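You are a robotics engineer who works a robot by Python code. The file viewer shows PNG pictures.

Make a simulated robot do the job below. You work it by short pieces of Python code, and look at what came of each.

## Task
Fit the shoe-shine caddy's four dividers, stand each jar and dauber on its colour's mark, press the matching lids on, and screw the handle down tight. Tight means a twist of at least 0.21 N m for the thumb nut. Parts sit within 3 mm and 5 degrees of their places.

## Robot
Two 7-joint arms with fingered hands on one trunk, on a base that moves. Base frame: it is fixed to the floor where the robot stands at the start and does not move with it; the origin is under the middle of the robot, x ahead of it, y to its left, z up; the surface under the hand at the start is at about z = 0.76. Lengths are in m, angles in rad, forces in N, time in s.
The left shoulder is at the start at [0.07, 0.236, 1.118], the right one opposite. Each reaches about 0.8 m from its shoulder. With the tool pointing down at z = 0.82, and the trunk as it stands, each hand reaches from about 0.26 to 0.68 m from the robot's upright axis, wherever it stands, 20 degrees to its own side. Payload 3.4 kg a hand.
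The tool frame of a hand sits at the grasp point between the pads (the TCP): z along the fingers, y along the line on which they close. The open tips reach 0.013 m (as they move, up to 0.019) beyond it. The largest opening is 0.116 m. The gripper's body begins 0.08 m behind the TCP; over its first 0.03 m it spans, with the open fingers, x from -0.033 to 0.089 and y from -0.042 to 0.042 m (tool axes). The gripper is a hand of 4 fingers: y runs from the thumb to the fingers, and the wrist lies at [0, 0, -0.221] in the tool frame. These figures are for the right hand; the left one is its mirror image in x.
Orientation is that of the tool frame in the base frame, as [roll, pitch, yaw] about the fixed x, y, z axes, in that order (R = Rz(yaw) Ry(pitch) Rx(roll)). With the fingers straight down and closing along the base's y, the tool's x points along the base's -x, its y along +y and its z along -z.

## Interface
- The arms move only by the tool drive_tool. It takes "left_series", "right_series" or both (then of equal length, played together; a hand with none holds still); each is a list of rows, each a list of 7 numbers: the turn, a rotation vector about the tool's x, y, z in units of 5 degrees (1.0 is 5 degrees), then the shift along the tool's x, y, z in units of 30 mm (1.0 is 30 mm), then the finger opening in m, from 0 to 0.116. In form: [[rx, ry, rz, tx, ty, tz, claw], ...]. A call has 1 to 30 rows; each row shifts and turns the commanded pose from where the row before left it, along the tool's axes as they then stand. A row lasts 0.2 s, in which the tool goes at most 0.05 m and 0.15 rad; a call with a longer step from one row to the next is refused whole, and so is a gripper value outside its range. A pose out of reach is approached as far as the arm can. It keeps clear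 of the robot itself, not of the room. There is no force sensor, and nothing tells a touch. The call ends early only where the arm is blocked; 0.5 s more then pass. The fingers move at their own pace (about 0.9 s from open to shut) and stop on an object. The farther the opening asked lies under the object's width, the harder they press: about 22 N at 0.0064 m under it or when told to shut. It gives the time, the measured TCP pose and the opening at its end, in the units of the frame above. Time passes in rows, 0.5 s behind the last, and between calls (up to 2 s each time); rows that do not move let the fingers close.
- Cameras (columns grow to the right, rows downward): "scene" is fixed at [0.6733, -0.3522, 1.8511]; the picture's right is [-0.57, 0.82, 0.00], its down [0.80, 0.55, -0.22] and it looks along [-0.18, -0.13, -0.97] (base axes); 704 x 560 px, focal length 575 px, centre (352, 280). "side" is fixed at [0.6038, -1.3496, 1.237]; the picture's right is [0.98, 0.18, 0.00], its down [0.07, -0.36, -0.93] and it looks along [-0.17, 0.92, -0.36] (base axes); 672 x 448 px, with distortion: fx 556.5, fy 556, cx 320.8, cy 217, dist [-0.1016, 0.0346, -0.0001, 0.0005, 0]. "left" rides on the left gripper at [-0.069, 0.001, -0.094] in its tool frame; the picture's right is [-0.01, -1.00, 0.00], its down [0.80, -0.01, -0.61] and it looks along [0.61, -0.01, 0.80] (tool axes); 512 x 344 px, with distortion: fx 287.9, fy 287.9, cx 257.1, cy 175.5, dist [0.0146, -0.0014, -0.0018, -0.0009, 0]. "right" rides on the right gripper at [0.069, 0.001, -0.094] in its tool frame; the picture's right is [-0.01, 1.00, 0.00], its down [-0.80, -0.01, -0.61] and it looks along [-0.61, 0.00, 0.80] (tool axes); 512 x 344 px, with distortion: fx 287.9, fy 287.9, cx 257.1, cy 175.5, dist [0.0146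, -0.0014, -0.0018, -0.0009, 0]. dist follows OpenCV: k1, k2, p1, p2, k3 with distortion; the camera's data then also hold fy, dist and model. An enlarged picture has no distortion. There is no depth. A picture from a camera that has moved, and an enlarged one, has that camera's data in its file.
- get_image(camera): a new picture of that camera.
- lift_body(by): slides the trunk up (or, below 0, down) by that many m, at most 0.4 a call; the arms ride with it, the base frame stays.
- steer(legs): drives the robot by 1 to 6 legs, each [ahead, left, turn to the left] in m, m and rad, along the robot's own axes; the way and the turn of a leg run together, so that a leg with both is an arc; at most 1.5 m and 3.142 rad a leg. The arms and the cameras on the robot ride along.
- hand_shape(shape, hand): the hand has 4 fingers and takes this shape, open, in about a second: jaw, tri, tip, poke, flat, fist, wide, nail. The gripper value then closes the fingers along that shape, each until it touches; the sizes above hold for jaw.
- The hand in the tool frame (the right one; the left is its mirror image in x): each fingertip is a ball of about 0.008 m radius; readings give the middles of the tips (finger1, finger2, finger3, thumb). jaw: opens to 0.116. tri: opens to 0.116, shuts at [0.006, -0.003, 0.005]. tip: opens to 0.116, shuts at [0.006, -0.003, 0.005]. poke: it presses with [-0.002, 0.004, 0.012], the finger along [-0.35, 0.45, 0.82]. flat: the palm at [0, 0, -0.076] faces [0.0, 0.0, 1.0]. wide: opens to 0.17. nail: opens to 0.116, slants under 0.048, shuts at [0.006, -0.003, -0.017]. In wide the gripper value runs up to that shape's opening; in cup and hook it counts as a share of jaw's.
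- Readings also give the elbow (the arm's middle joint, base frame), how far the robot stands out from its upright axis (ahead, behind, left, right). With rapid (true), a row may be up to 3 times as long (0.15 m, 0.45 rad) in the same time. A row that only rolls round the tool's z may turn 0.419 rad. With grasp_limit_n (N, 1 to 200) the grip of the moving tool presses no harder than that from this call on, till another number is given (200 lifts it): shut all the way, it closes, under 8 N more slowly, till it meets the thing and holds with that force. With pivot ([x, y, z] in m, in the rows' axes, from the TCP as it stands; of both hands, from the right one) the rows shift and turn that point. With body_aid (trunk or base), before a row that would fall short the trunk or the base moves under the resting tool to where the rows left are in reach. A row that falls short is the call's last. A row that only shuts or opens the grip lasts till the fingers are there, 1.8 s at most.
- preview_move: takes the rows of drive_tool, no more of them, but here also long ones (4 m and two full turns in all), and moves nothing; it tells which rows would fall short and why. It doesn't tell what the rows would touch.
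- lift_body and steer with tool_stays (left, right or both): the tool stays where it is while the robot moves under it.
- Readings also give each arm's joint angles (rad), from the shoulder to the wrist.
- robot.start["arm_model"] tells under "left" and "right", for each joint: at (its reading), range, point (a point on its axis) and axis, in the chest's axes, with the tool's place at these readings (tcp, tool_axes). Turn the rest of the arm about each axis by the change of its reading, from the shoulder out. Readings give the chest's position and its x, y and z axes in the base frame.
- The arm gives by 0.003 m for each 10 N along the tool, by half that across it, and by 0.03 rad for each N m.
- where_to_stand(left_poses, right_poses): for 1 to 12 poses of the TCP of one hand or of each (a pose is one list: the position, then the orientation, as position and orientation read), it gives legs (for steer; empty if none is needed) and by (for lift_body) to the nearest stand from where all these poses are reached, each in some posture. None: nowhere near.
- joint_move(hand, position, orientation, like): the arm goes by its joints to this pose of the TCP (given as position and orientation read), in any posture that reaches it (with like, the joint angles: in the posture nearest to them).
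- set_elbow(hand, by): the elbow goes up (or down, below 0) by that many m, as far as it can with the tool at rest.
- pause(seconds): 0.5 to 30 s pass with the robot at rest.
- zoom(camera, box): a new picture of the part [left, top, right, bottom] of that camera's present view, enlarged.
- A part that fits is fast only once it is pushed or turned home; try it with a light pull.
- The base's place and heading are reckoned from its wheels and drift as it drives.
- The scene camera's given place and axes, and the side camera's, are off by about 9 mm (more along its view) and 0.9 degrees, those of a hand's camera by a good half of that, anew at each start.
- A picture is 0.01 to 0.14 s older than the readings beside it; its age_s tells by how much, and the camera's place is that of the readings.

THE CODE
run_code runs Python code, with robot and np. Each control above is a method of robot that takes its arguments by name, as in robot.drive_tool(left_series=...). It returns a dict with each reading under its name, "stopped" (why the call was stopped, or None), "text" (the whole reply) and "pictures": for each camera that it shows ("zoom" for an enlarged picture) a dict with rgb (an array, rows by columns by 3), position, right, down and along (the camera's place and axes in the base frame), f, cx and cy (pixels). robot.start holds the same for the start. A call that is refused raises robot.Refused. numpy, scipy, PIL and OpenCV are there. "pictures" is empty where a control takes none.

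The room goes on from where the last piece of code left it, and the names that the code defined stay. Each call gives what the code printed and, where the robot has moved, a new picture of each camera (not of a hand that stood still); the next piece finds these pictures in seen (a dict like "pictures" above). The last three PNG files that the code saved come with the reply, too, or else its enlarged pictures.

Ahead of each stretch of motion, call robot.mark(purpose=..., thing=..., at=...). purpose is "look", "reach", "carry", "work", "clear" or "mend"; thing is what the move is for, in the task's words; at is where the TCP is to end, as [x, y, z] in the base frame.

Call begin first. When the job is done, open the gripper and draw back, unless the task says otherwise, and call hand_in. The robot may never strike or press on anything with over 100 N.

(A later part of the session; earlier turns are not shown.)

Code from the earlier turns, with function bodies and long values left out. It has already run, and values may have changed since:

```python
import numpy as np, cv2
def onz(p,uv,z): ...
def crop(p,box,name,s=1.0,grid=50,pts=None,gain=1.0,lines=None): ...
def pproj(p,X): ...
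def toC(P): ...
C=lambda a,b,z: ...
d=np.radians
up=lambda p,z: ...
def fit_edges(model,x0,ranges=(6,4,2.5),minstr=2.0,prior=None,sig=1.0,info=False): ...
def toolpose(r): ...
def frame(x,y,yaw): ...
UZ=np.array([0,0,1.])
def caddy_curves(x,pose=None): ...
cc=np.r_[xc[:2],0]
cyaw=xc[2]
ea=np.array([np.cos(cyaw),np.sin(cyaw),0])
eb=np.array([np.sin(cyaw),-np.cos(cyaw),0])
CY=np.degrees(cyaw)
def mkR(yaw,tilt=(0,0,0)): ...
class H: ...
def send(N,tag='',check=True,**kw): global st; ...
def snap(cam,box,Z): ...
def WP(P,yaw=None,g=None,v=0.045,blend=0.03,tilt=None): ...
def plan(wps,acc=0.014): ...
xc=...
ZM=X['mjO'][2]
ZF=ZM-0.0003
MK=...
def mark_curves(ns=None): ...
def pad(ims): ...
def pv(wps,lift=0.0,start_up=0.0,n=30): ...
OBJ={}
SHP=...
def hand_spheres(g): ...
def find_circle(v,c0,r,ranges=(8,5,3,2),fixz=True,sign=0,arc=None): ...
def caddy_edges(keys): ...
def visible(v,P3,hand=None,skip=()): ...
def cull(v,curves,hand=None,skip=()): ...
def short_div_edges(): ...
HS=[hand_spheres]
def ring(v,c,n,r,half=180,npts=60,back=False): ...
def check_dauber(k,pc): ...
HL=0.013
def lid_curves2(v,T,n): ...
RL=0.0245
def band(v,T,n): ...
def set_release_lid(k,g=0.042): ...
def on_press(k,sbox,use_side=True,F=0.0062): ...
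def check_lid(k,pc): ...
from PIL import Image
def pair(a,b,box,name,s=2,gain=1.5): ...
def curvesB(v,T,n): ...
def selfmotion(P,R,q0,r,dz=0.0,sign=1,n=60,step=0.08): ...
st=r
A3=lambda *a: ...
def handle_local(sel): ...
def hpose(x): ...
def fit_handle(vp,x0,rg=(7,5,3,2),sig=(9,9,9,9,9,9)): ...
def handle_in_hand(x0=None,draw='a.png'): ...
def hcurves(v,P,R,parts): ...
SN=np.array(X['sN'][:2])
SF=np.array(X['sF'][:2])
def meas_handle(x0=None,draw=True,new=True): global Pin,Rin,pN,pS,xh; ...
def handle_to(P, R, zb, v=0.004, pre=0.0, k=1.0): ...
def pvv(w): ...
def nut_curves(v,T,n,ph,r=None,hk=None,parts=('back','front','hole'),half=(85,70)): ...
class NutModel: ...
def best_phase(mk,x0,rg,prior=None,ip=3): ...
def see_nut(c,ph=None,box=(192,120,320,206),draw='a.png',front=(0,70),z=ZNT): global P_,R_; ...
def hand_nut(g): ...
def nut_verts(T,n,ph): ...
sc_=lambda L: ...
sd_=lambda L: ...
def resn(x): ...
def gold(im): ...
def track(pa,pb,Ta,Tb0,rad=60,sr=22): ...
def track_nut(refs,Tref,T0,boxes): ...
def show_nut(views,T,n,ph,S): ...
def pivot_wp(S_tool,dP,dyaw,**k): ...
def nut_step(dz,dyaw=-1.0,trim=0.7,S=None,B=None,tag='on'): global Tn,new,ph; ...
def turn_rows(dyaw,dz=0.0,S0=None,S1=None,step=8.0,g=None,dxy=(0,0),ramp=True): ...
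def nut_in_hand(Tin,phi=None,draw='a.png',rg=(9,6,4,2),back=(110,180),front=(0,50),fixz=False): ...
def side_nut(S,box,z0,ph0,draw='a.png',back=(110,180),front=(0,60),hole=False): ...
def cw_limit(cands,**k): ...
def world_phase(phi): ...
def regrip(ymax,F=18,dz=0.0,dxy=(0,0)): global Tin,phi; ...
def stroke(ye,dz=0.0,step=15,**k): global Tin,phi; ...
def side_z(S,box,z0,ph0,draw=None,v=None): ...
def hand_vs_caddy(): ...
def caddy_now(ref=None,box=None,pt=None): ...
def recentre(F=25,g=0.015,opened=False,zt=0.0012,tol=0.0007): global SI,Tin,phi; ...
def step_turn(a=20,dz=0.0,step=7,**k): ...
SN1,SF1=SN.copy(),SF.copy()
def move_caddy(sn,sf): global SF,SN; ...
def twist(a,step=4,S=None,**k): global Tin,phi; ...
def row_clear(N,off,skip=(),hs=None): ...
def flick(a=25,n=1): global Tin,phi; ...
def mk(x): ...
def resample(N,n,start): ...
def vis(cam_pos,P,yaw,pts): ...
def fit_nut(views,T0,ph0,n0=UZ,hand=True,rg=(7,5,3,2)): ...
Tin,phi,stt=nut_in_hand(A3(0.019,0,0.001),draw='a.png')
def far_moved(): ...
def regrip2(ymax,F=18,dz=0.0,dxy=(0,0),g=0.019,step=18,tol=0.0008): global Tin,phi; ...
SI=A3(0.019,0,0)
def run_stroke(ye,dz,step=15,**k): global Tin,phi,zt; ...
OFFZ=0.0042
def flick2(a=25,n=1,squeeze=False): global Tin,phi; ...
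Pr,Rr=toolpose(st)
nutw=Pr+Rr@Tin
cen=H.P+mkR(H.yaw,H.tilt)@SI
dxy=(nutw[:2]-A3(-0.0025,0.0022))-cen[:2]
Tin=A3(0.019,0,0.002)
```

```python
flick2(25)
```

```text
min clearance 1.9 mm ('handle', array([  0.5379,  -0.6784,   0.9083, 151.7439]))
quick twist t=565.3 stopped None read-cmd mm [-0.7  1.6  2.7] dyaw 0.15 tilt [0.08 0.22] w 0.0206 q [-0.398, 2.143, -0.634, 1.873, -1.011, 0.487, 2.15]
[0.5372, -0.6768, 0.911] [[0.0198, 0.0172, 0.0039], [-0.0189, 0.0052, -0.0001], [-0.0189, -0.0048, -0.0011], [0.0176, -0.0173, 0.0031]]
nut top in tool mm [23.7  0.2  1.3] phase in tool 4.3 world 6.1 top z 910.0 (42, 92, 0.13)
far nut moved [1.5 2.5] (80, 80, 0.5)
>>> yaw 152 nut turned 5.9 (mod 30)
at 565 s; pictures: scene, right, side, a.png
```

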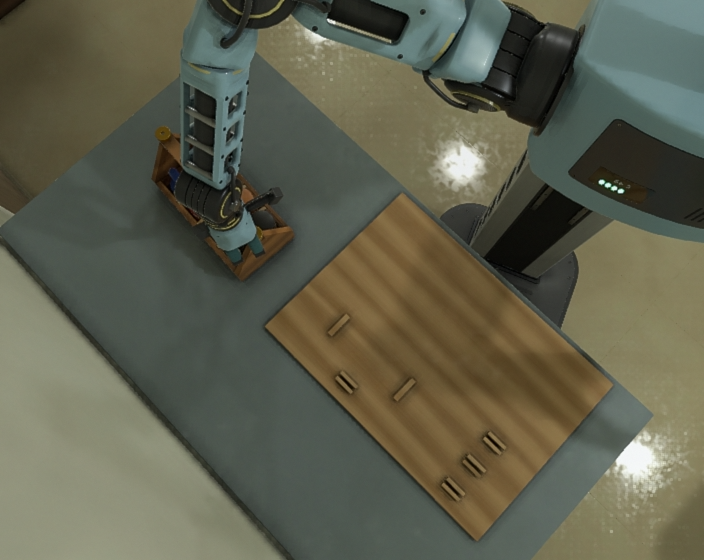

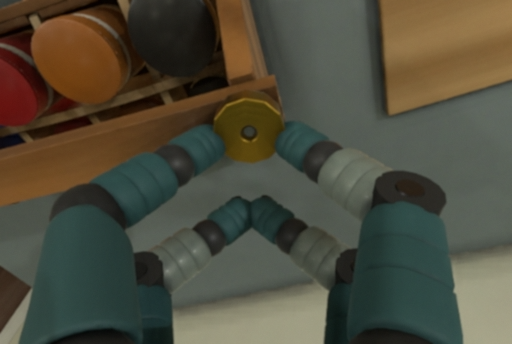

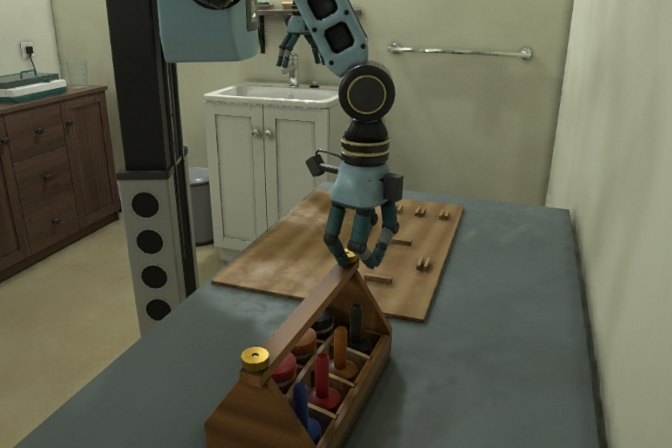

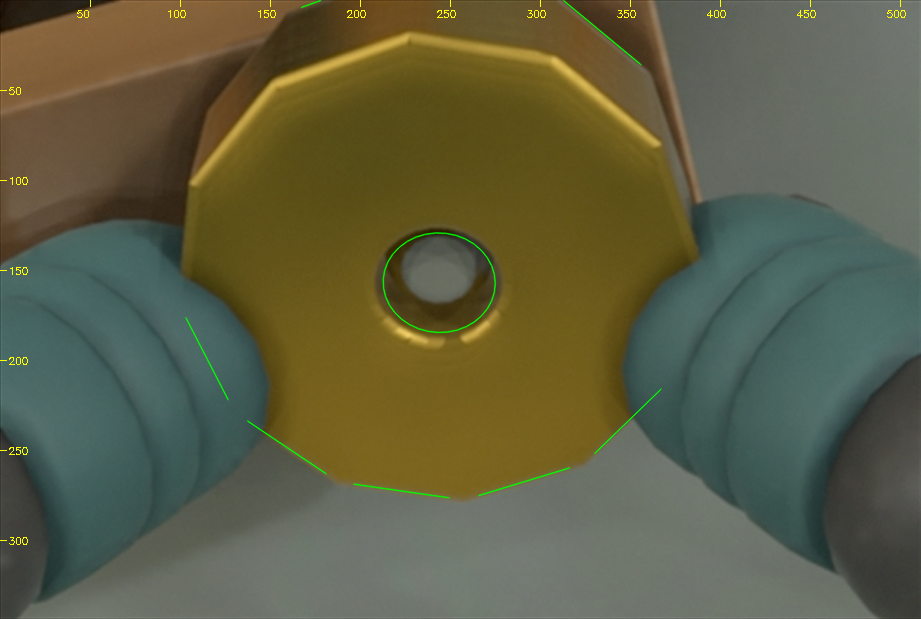

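```python
Pr,Rr=toolpose(st); nutw=Pr+Rr@Tin; cen=H.P+mkR(H.yaw,H.tilt)@SI; print('nut',np.round(nutw,4),'cmd centre',np.round(cen,4))
move_caddy(nutw[:2],SF+A3(0.0015,0.0025))
def regrip3(ymax,dxy,x0=0.0177,dz=0.0,step=14,tol=0.0009):
    global Tin,phi
    pw=world_phase(phi); ys=ymax-((ymax-(pw+15))%30)
    s0=np.r_[H.P,H.yaw,H.tilt,0.039]; N=turn_rows(ys-H.yaw,dz=dz,step=step,dxy=dxy,g=0.039,S1=A3(x0,0,0))
    assert row_clear(N,A3(-0.002,0.0015,OFFZ),skip=('stud',))>0.0002
    send(s0[None],'open',check=False); HS[0]=hand_spheres
    send(N,'wind back',rapid=True); print(st['right_position'])
    Tin,phi,stt=nut_in_hand(A3(x0,0,Tin[2]),draw='b.png'); assert abs(Tin[0]-0.019)<0.004 and abs(Tin[1])<0.004
    e=A3(Tin[0]-x0,Tin[1],0); rows=[]
    Pn=H.P+(mkR(H.yaw,H.tilt)@e*0.85 if np.linalg.norm(e)>tol else 0)
    if np.linalg.norm(e)>tol: rows=[np.r_[Pn,H.yaw,H.tilt,0.039]]
    send(np.array(rows+[np.r_[Pn,H.yaw,H.tilt,0.012]]),'pinch',check=False,grasp_limit_n=200); HS[0]=hand_nut
    Tin,phi,stt=nut_in_hand(A3(0.019,0,Tin[2]),draw=None)
dxy=(nutw[:2]-A3(-0.0028,0.0015))-cen[:2]; print(np.round(dxy*1000,1))
OFFZ=0.0036
regrip3(275,dxy,dz=0.0003); print(st['right_position'],H.yaw)
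```

```text
nut [ 0.5164 -0.6654  0.9098] cmd centre [ 0.5212 -0.6694  0.9083]
caddy turned -3.22 deg, near stud moved [0.6 1.5] far [-13.3   4.4]
[-2.   2.5]
min clearance 0.8 mm ('handle', array([  0.5387,  -0.6761,   0.9083, 158.5731]))
open t=566.5 stopped None read-cmd mm [-2.6  2.1  3.3] dyaw 0.15 tilt [0.03 0.25] w 0.0382 q [-0.398, 2.145, -0.634, 1.874, -1.009, 0.489, 2.152]
wind back t=568.8 stopped None read-cmd mm [-2.   2.3  2.4] dyaw 0.27 tilt [-0.44  0.16] w 0.0386 q [-0.18, 2.049, -0.723, 2.005, -1.374, 0.586, 0.546]
[0.5199, -0.6471, 0.911]
nut top in tool mm [17.9  0.9  2.2] phase in tool 14.8 world 6.1 top z 910.3 (79, 92, 0.5)
pinch t=570.2 stopped None read-cmd mm [-2.6  2.1  2.8] dyaw 0.32 tilt [-0.25  0.25] w 0.0177 q [-0.18, 2.047, -0.721, 2.002, -1.372, 0.586, 0.545]
nut top in tool mm [18.   1.7  1.2] phase in tool 15.2 world 6.6 top z 910.7 (69, 92, 0.25)
[0.5193, -0.6473, 0.9114] 261.01190287523275
at 570 s; pictures: scene, right, side, b.png
```

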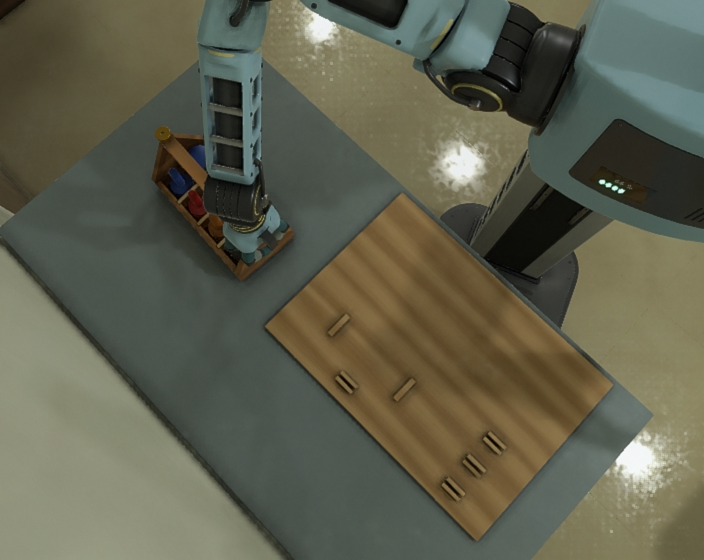

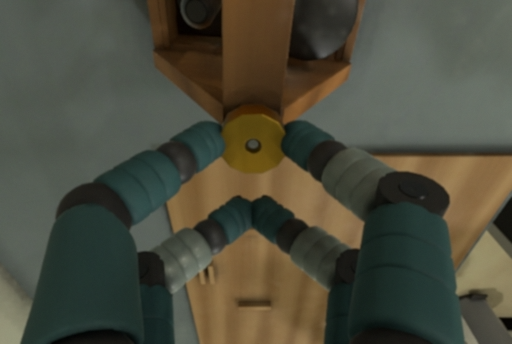

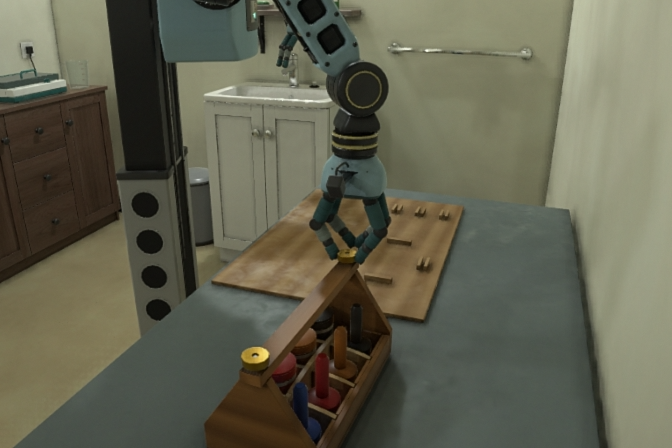

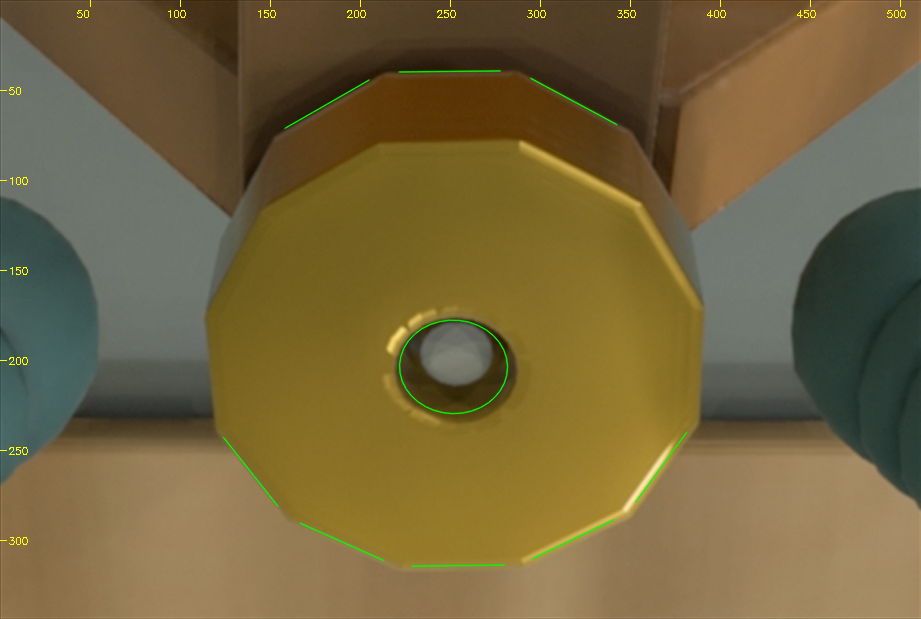

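```python
SI=A3(0.018,0.001,0)
flick2(25)
```

```text
min clearance 2.9 mm ('handle', array([  0.529 ,  -0.6527,   0.9086, 236.0119]))
quick twist t=571.2 stopped None read-cmd mm [-2.9 -1.6  3.3] dyaw 0.23 tilt [-0.32  0.04] w 0.0164 q [-0.218, 2.054, -0.691, 1.972, -1.328, 0.581, 0.944]
[0.5261, -0.6543, 0.9119] [[0.0187, 0.0194, 0.0041], [-0.0189, 0.0047, -0.0008], [-0.0188, -0.005, 0.0], [0.0188, -0.015, 0.0042]]
nut top in tool mm [11.6  1.9  3.2] phase in tool 9.7 world 6.0 top z 908.7 (58, 92, 0.25)
far nut moved [-0.2  1.9] (80, 80, 0.5)
>>> yaw 236 nut turned 0.5 (mod 30)
at 571 s; pictures: scene, right, side, a.png
```

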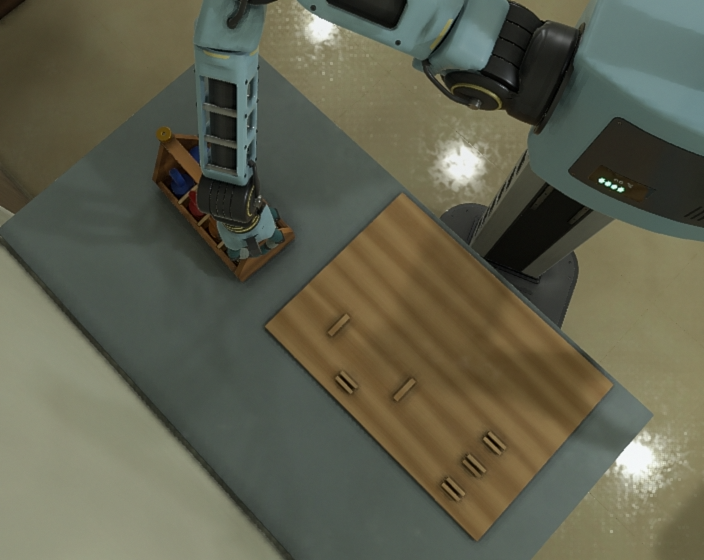

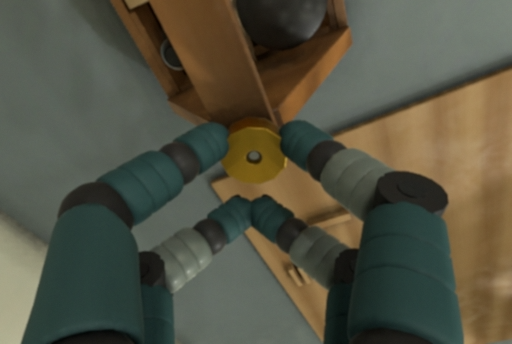

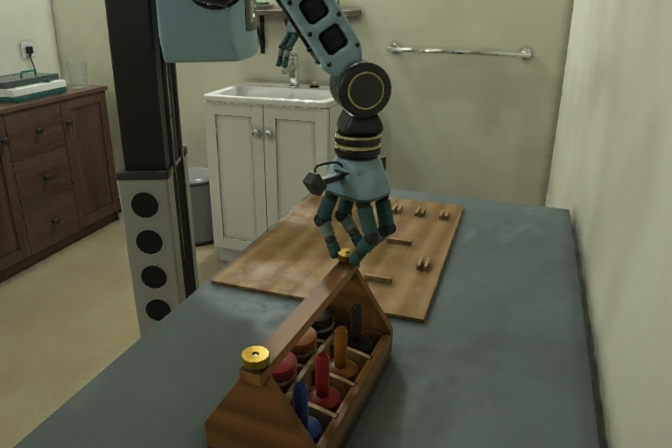

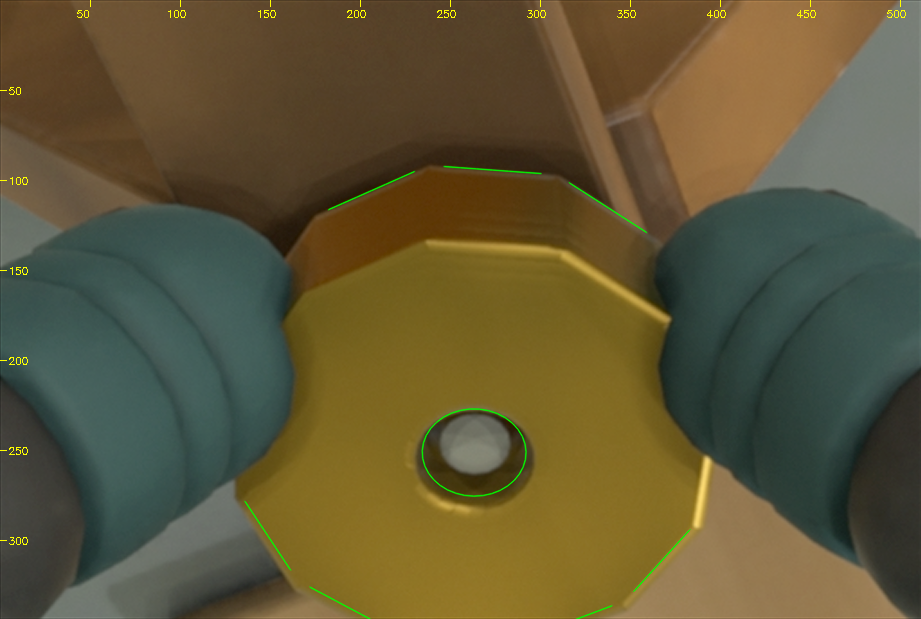

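```python
Pend=A3(0.52,-0.42,1.02)
robot.mark(purpose='clear',thing='second thumb nut',at=[float(v) for v in Pend])
W=[WP(A3(H.P[0],H.P[1],0.965),yaw=H.yaw,g=0.05,v=0.025,blend=0.025),WP(Pend,yaw=H.yaw,g=0.116,v=0.045)]
g0=H.g; H.g=0.039; N=plan(W); s=pv(W); H.g=g0; print(len(N),s); assert s=='ok'
assert row_clear(N,A3(-0.002,0.0,0.003),skip=('stud',))>0.002
send(np.r_[H.P,H.yaw,H.tilt,0.039][None],'open',check=False); HS[0]=hand_spheres
send(N,'draw back')
```

```text
11 ok
min clearance 15.8 mm ('handle', array([  0.529 ,  -0.6527,   0.9198, 236.0119]))
open t=572.5 stopped None read-cmd mm [-2.6  2.   2.6] dyaw 0.17 tilt [-0.3  -0.04] w 0.0397 q [-0.222, 2.053, -0.684, 1.974, -1.332, 0.579, 0.953]
draw back t=575.9 stopped None read-cmd mm [-5.1  2.4  3.1] dyaw 0.06 tilt [-0.24  0.05] w 0.116 q [-0.426, 2.318, 0.143, 2.407, -1.323, 0.841, 1.765]
at 576 s; pictures: scene, right, side
```

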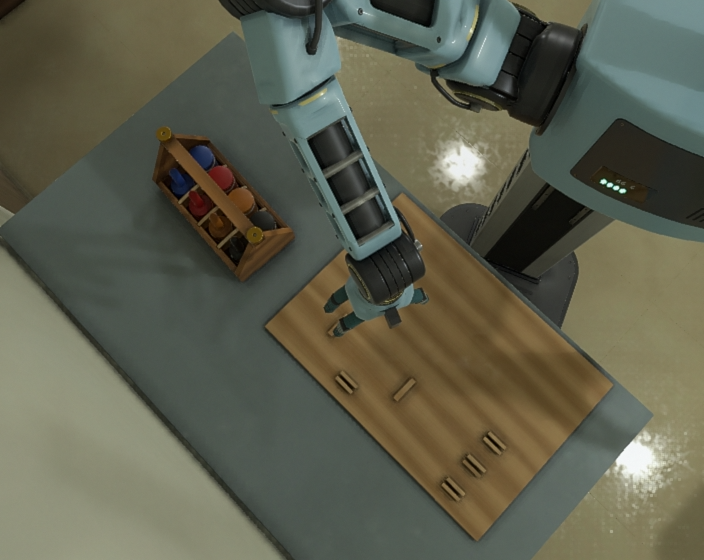

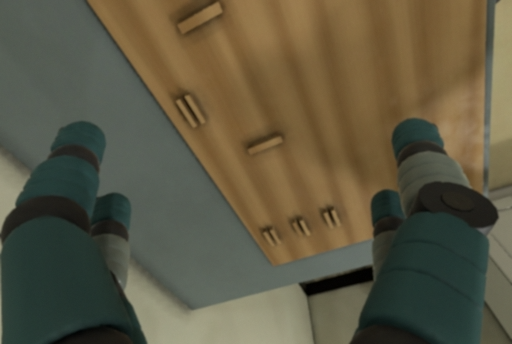

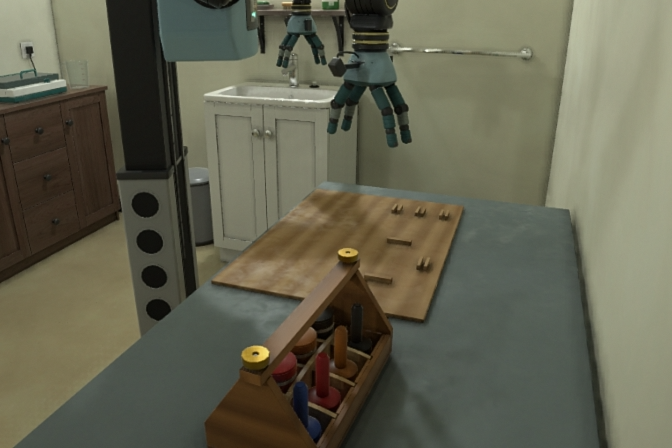

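```python
pc=snap('scene',[140,115,305,290],6); print(pc['rgb'].shape)
def nut_xy(c0):
    c,s_=find_circle(pc,up(c0,0.9108),0.0138,ranges=(16,10,5,3)); c,s_=find_circle(pc,c,0.0031,ranges=(4,3,2)); print(np.round(c,4),s_); return c[:2]
sf=nut_xy(SF+A3(0,0.002)); sn=nut_xy(SN+A3(0,0.002)); print('distance',np.linalg.norm(sf-sn))
move_caddy(sn,sf); print('centre moved mm',np.round(((sn+sf)-(SN1+SF1))/2*1000,1))
L=[]
print(list(MK))
for k in [q[1:] for q in MK if q[0]=='j']:
    L+=check_lid(k,pc); L+=check_dauber(k,pc)
h,w=pc['rgb'].shape[:2]; crop(pc,[0,0,w,h],'a.png',s=1.1,gain=1.5,grid=0,lines=L); crop(pc,[0,0,w,h],'b.png',s=1.1,gain=1.6,grid=0)
for S,bx in ((SF,[220,335,295,385]),(SN,[310,232,385,282])):
    best=None
    for p0 in (0,10,20):
        x,stt,v=side_nut(S,bx,0.9108,d(p0),draw=None)
v=snap('side',[200,235,405,448],4); Image.fromarray((255*(v['rgb']/255.)**(1/1.4)).astype(np.uint8)).save('c.png')
```

```text
(1051, 991, 3)
[ 0.4574 -0.9107  0.9108] (80, 80, 0.52)
[ 0.5159 -0.6634  0.9108] (80, 80, 0.47)
distance 0.2540397330146769
caddy turned -3.16 deg, near stud moved [0.2 3.4] far [-13.6   6.3]
centre moved mm [-6.7  4.8]
['jB', 'jR', 'jO', 'jK', 'dB', 'dR', 'dO', 'dK']
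lid B off mark mm [-0.6  2. ] (71, 110, 0.27)
dauber B off mark mm [ 0.7 -0.3] (124, 132, 0.36)
lid R off mark mm [-2.4  0.2] (75, 110, 0.29)
dauber R off mark mm [-1.5  0.3] (119, 132, 0.4)
lid O off mark mm [-2.1 -0. ] (73, 110, 0.23)
dauber O off mark mm [-1.5 -0.6] (125, 132, 0.31)
lid K off mark mm [-0.5 -0.6] (68, 110, 0.34)
dauber K off mark mm [-0.4 -1.7] (115, 132, 0.73)
side: nut bottom z 898.02 across -0.19 phase 23.9 r 14.37 (62, 63, 0.22)
side: nut bottom z 898.03 across -0.09 phase 22.0 r 14.44 (60, 63, 0.31)
side: nut bottom z 898.03 across -0.14 phase 23.7 r 14.39 (55, 56, 0.16)
side: nut bottom z 898.17 across 0.08 phase 5.2 r 14.45 (63, 63, 0.28)
side: nut bottom z 898.17 across -0.03 phase 5.8 r 14.50 (56, 56, 0.14)
side: nut bottom z 898.16 across -0.14 phase 6.9 r 14.51 (62, 63, 0.22)
at 576 s; pictures: a.png, b.png, c.png
```

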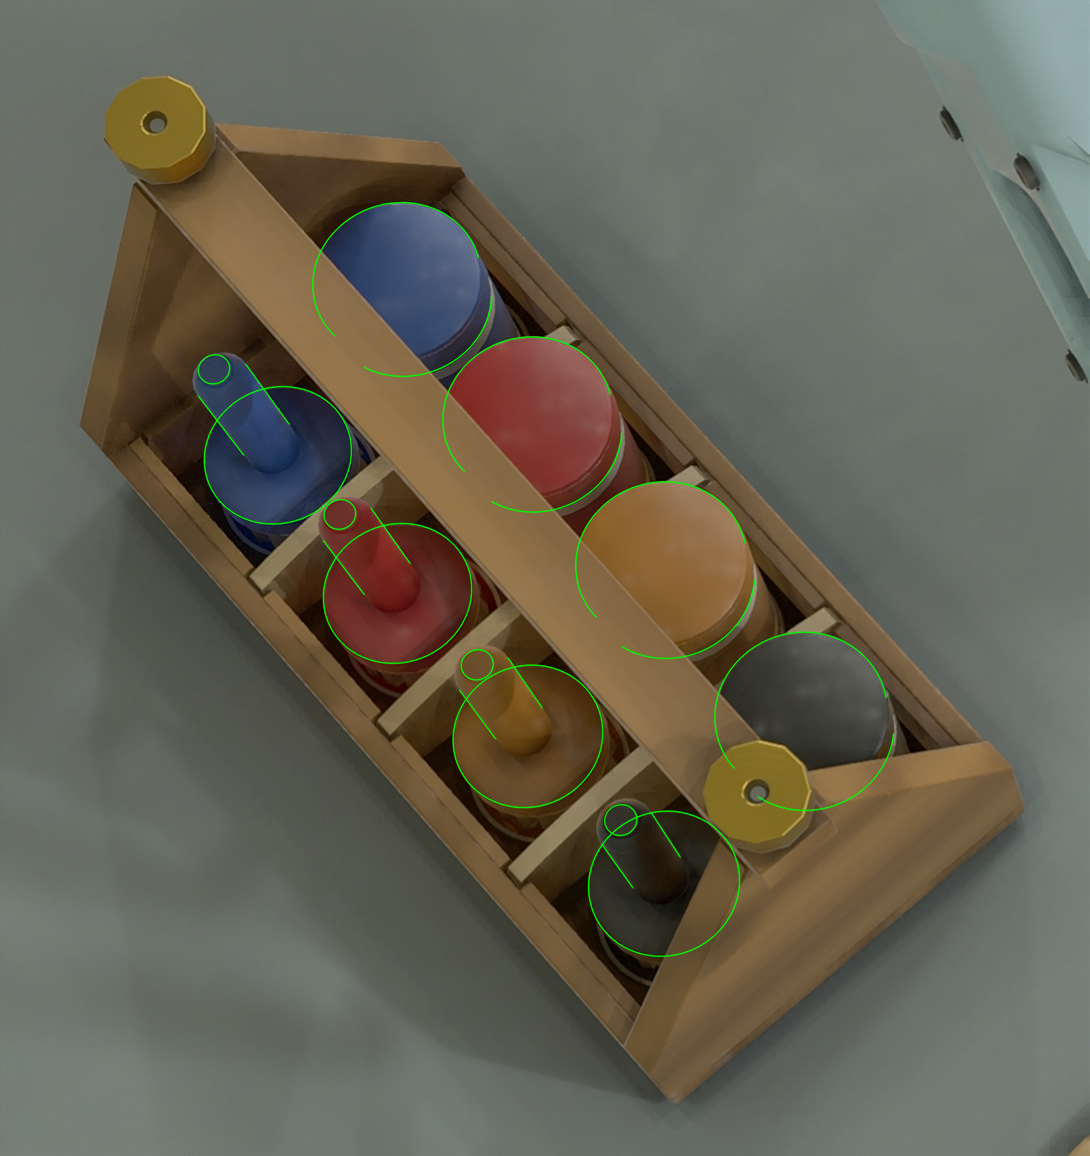

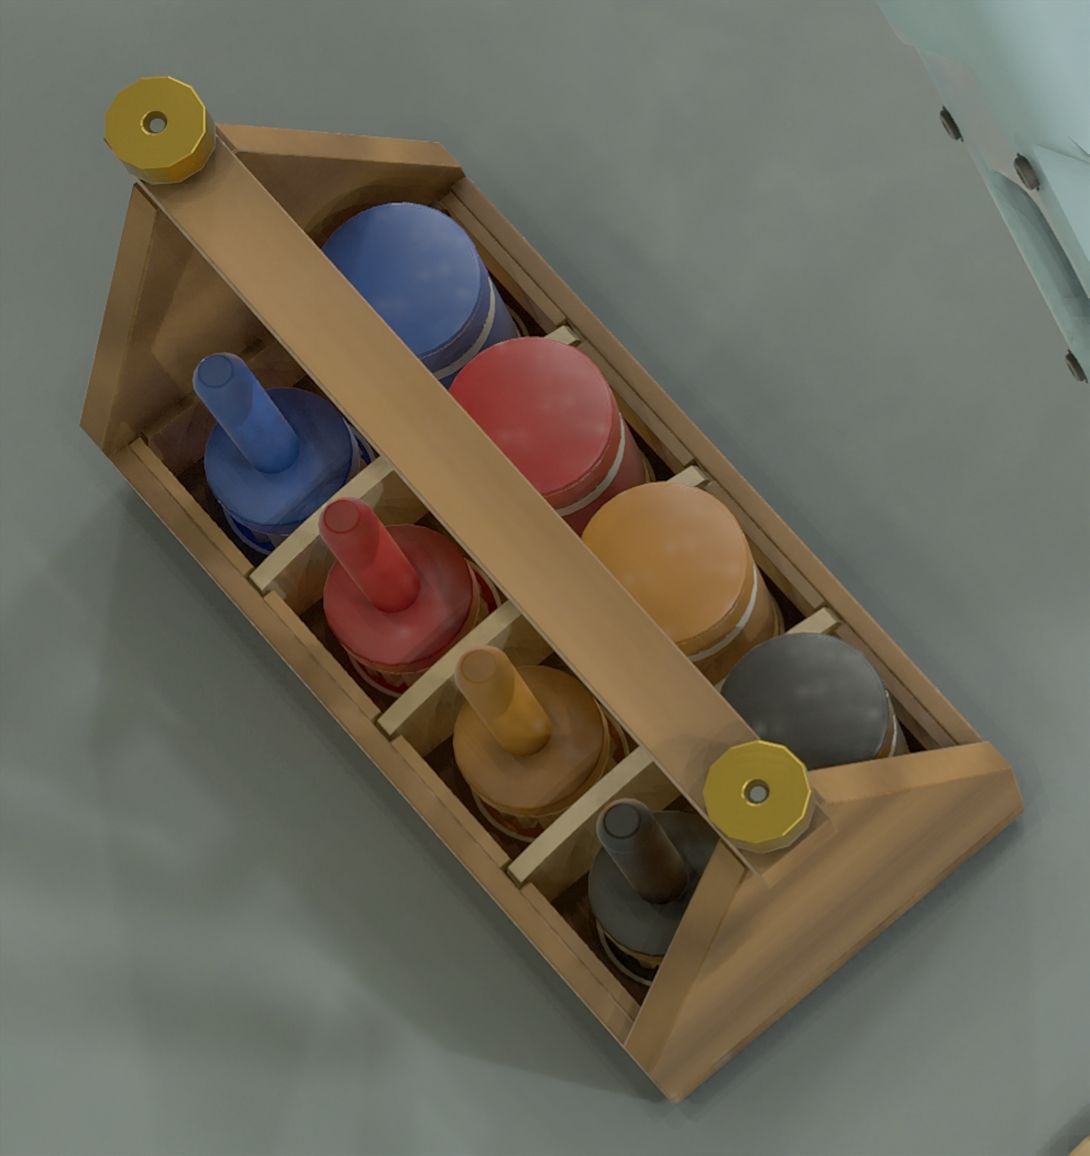

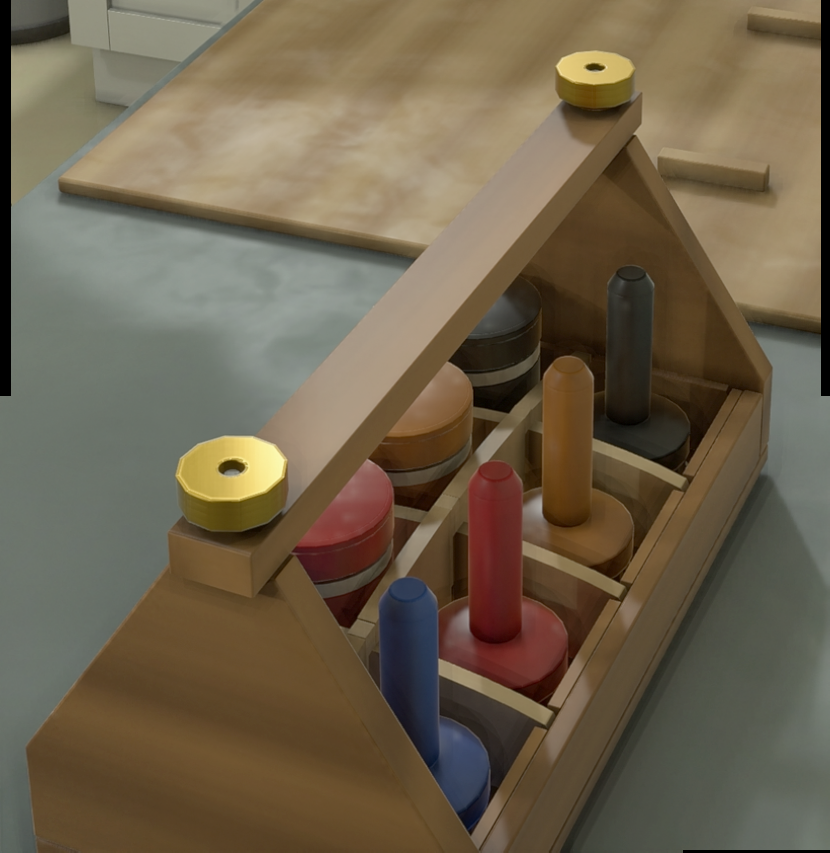

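```python
print(xc, cc, CY)
pose0=np.r_[cc[:2],cyaw]
def cad(x):
    c=caddy_curves(np.r_[x[:3],xc[3:]]); L_=[c[k] for k in c if k[0] in('out',)]+[c[k] for k in c if k[0]=='lin']
    o,es,et=frame(*x[:3]); Q=lambda a,b,z:o+es*a-et*b+UZ*z
    return L_
# which curves are visible from the scene camera
cur=cull(pc,caddy_edges(lambda k:k[0] in('out','lin','gr'))+short_div_edges(),None,())
print(len(cur))
Lc=[(toC(q) if False else np.c_[(c-cc)@ea,(c-cc)@eb,c[:,2]],sg) for c,sg in cur for q in [0]]
def cadm(x):
    e1=A3(np.cos(x[2]*10),np.sin(x[2]*10),0); e2=A3(np.sin(x[2]*10),-np.cos(x[2]*10),0)
    return [(pc,up(x[:2],0)+np.outer(l[:,0],e1)+np.outer(l[:,1],e2)+np.outer(l[:,2],UZ),sg) for l,sg in Lc]
x,stt=fit_edges(cadm,np.r_[cc[:2],cyaw/10],(4,3,2,1.5)); D=up(x[:2],0)-cc; print('caddy by edges vs by studs (a,b) mm',np.round(A3(D@ea,D@eb)*1000,2),'yaw %.2f'%(np.degrees(x[2]*10)-CY),stt)
xe=x.copy(); e1=A3(np.cos(x[2]*10),np.sin(x[2]*10),0); e2=A3(e1[1],-e1[0],0); ce=up(x[:2],0)
LL=[pproj(pc,q[1]) for q in cadm(x)]
for k in 'BROK':
    c0=up(OBJ['J'+k],0.8305)
    rings=lambda p:[ring(pc,np.r_[p,0.8302],UZ,RL-0.0002,100,70,back=True),ring(pc,np.r_[p,0.8305-HL],UZ,RL,70,50)]
    keep=[visible(pc,q,None,('J'+k,)) for q in rings(c0[:2])]
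    # keep clear of the handle's outline
    keep=[kk&(toC(np.array([onz(pc,u,0.898) for u in pproj(pc,q)]).T.T[0])[1]*0+np.array([toC(onz(pc,u,0.898))[1] for u in pproj(pc,q)])<-0.018) for kk,q in zip(keep,rings(c0[:2]))]
    mdl=lambda p:[(pc,q[kk]) for q,kk in zip(rings(p),keep) if kk.sum()>3]
    p,stt=fit_edges(mdl,c0[:2],(3,2,1.5)); Dd=up(p,0)-ce
    print(k,'vs studs',np.round((toC(up(p,0))[:2]-MK['j'+k])*1000,1),'vs edges',np.round((A3(Dd@e1,Dd@e2)-MK['j'+k])*1000,1),stt); LL+=[pproj(pc,q) for _,q in mdl(p)]
    Dd=up(OBJ['d'+k],0)-ce; print('   dauber vs edges',np.round((A3(Dd@e1,Dd@e2)-MK['d'+k])*1000,1))
crop(pc,[50,100,950,950],'a.png',s=1.4,gain=1.6,grid=0,lines=LL)
```

```text
[ 0.4935 -0.7925  1.3932  0.0571  0.0608  0.0682  0.799   0.1215  0.1326  0.8849  0.0093  0.0599] [ 0.4867 -0.7877  0.    ] 76.65078204230797
39
caddy by edges vs by studs (a,b) mm [ 0.35 -0.12] yaw -0.01 (380, 382, 0.43)
B vs studs [-0.6  2. ] vs edges [-1.   2.1] (64, 64, 0.22)
   dauber vs edges [ 0.4 -0.2]
R vs studs [-2.4  0.2] vs edges [-2.8  0.3] (67, 67, 0.27)
   dauber vs edges [-1.8  0.4]
O vs studs [-2.1 -0. ] vs edges [-2.5  0.1] (68, 68, 0.15)
   dauber vs edges [-1.8 -0.4]
K vs studs [-0.6 -0.5] vs edges [-0.9 -0.4] (53, 54, 0.25)
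   dauber vs edges [-0.7 -1.6]
at 576 s; pictures: a.png
```

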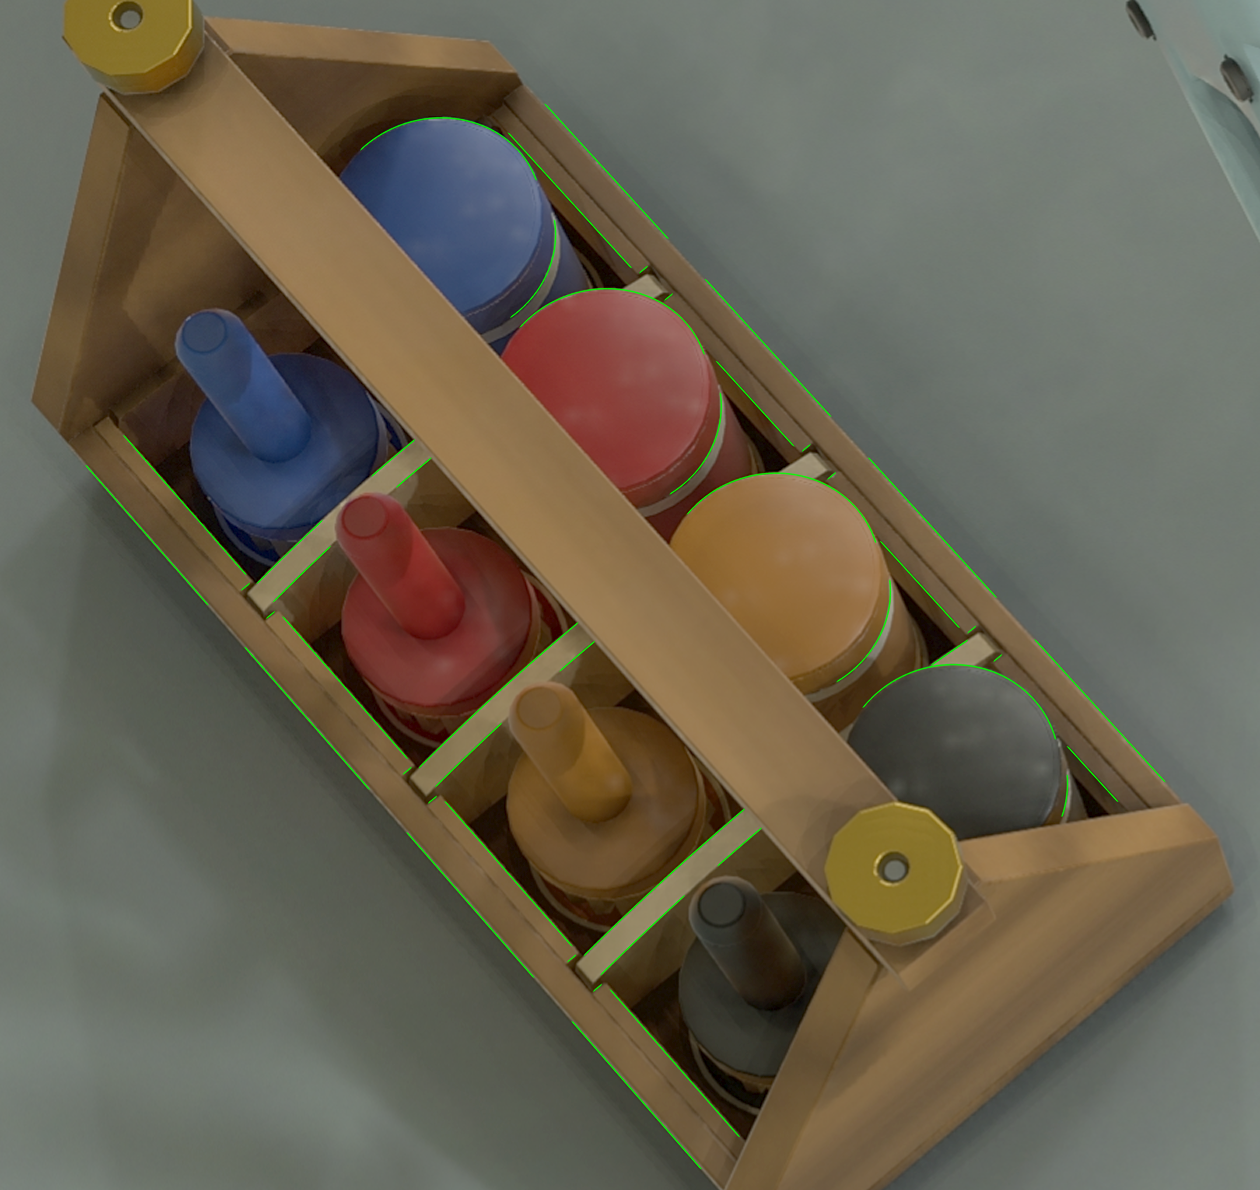

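```python
pd2=snap('side',[245,295,365,410],6); print(pd2['rgb'].shape)
def ok_pts(v,q,k):
    m=visible(v,q,None,('J'+k,))
    for dx in (A3(0.0012,0,0),A3(-0.0012,0,0),A3(0,0,0.0012),A3(0,0,-0.0012)): m&=visible(v,q+dx,None,('J'+k,))
    return m
def runs(q,m,n=4):
    out=[];i=0
    while i<len(q):
        if m[i]:
            j=i
            while j<len(q) and m[j]: j+=1
            if j-i>=n: out.append(np.arange(i,j))
            i=j
        else: i+=1
    return out
LS=[]
for k in 'ROK':
    c0=up(OBJ['J'+k],0.8305)
    rs=lambda p:[(pc,ring(pc,p-UZ*0.0003,UZ,RL-0.0002,100,70,back=True)),(pc,ring(pc,p-UZ*HL,UZ,RL,70,50)),(pd2,ring(pd2,p-UZ*0.0003,UZ,RL-0.0002,85,70,back=True)),(pd2,ring(pd2,p-UZ*HL,UZ,RL,80,70))]
    idx=[]
    for i,(v,q) in enumerate(rs(c0)):
        m=ok_pts(v,q,k)
        if v is pc: m&=np.array([toC(onz(pc,u,0.898))[1] for u in pproj(pc,q)])<-0.018
        idx+=[(i,r_) for r_ in runs(q,m)]
    mdl=lambda p:[(rs(p)[i][0],rs(p)[i][1][r_]) for i,r_ in idx]
    p,stt=fit_edges(mdl,c0,(4,3,2,1.5)); Dd=p-ce
    print(k,'z %.1f'%(p[2]*1000),'vs studs',np.round((toC(p)[:2]-MK['j'+k])*1000,1),'vs edges',np.round((A3(Dd@e1,Dd@e2)-MK['j'+k])*1000,1),stt,[(i,len(r_)) for i,r_ in idx]); LS+=[pproj(pd2,q) for v,q in mdl(p) if v is pd2]
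h,w=pd2['rgb'].shape[:2]; crop(pd2,[0,0,w,h],'a.png',s=1.5,gain=1.7,grid=0,lines=LS)
u=pproj(pc,C(0.0,-0.04,ZM)[None])[0]; crop(pc,[int(u[0]-170),int(u[1]-200),int(u[0]+150),int(u[1]+180)],'b.png',s=3,gain=2.2,grid=0)
crop(pc,[int(u[0]-170),int(u[1]-200),int(u[0]+150),int(u[1]+180)],'c.png',s=3,gain=2.2,grid=0,lines=[pproj(pc,c) for c,_ in mark_curves(['jR','jO','jB'])])
print(SHP['J'],ZM,ZF)
```

```text
(690, 724, 3)
R z 830.8 vs studs [-2.3  0.3] vs edges [-2.6  0.5] (119, 120, 0.4) [(0, 43), (1, 24), (2, 17), (3, 36)]
O z 830.7 vs studs [-2.   0.1] vs edges [-2.4  0.2] (125, 126, 0.45) [(0, 44), (1, 24), (2, 18), (3, 40)]
K z 830.0 vs studs [-0.8 -0.6] vs edges [-1.1 -0.5] (110, 111, 0.34) [(0, 45), (1, 9), (2, 19), (3, 38)]
[(0.0238, 0, 0.0455), (0.0245, 0.0455, 0.0596)] 0.7711741082479712 0.7708741082479712
at 576 s; pictures: a.png, b.png, c.png
```

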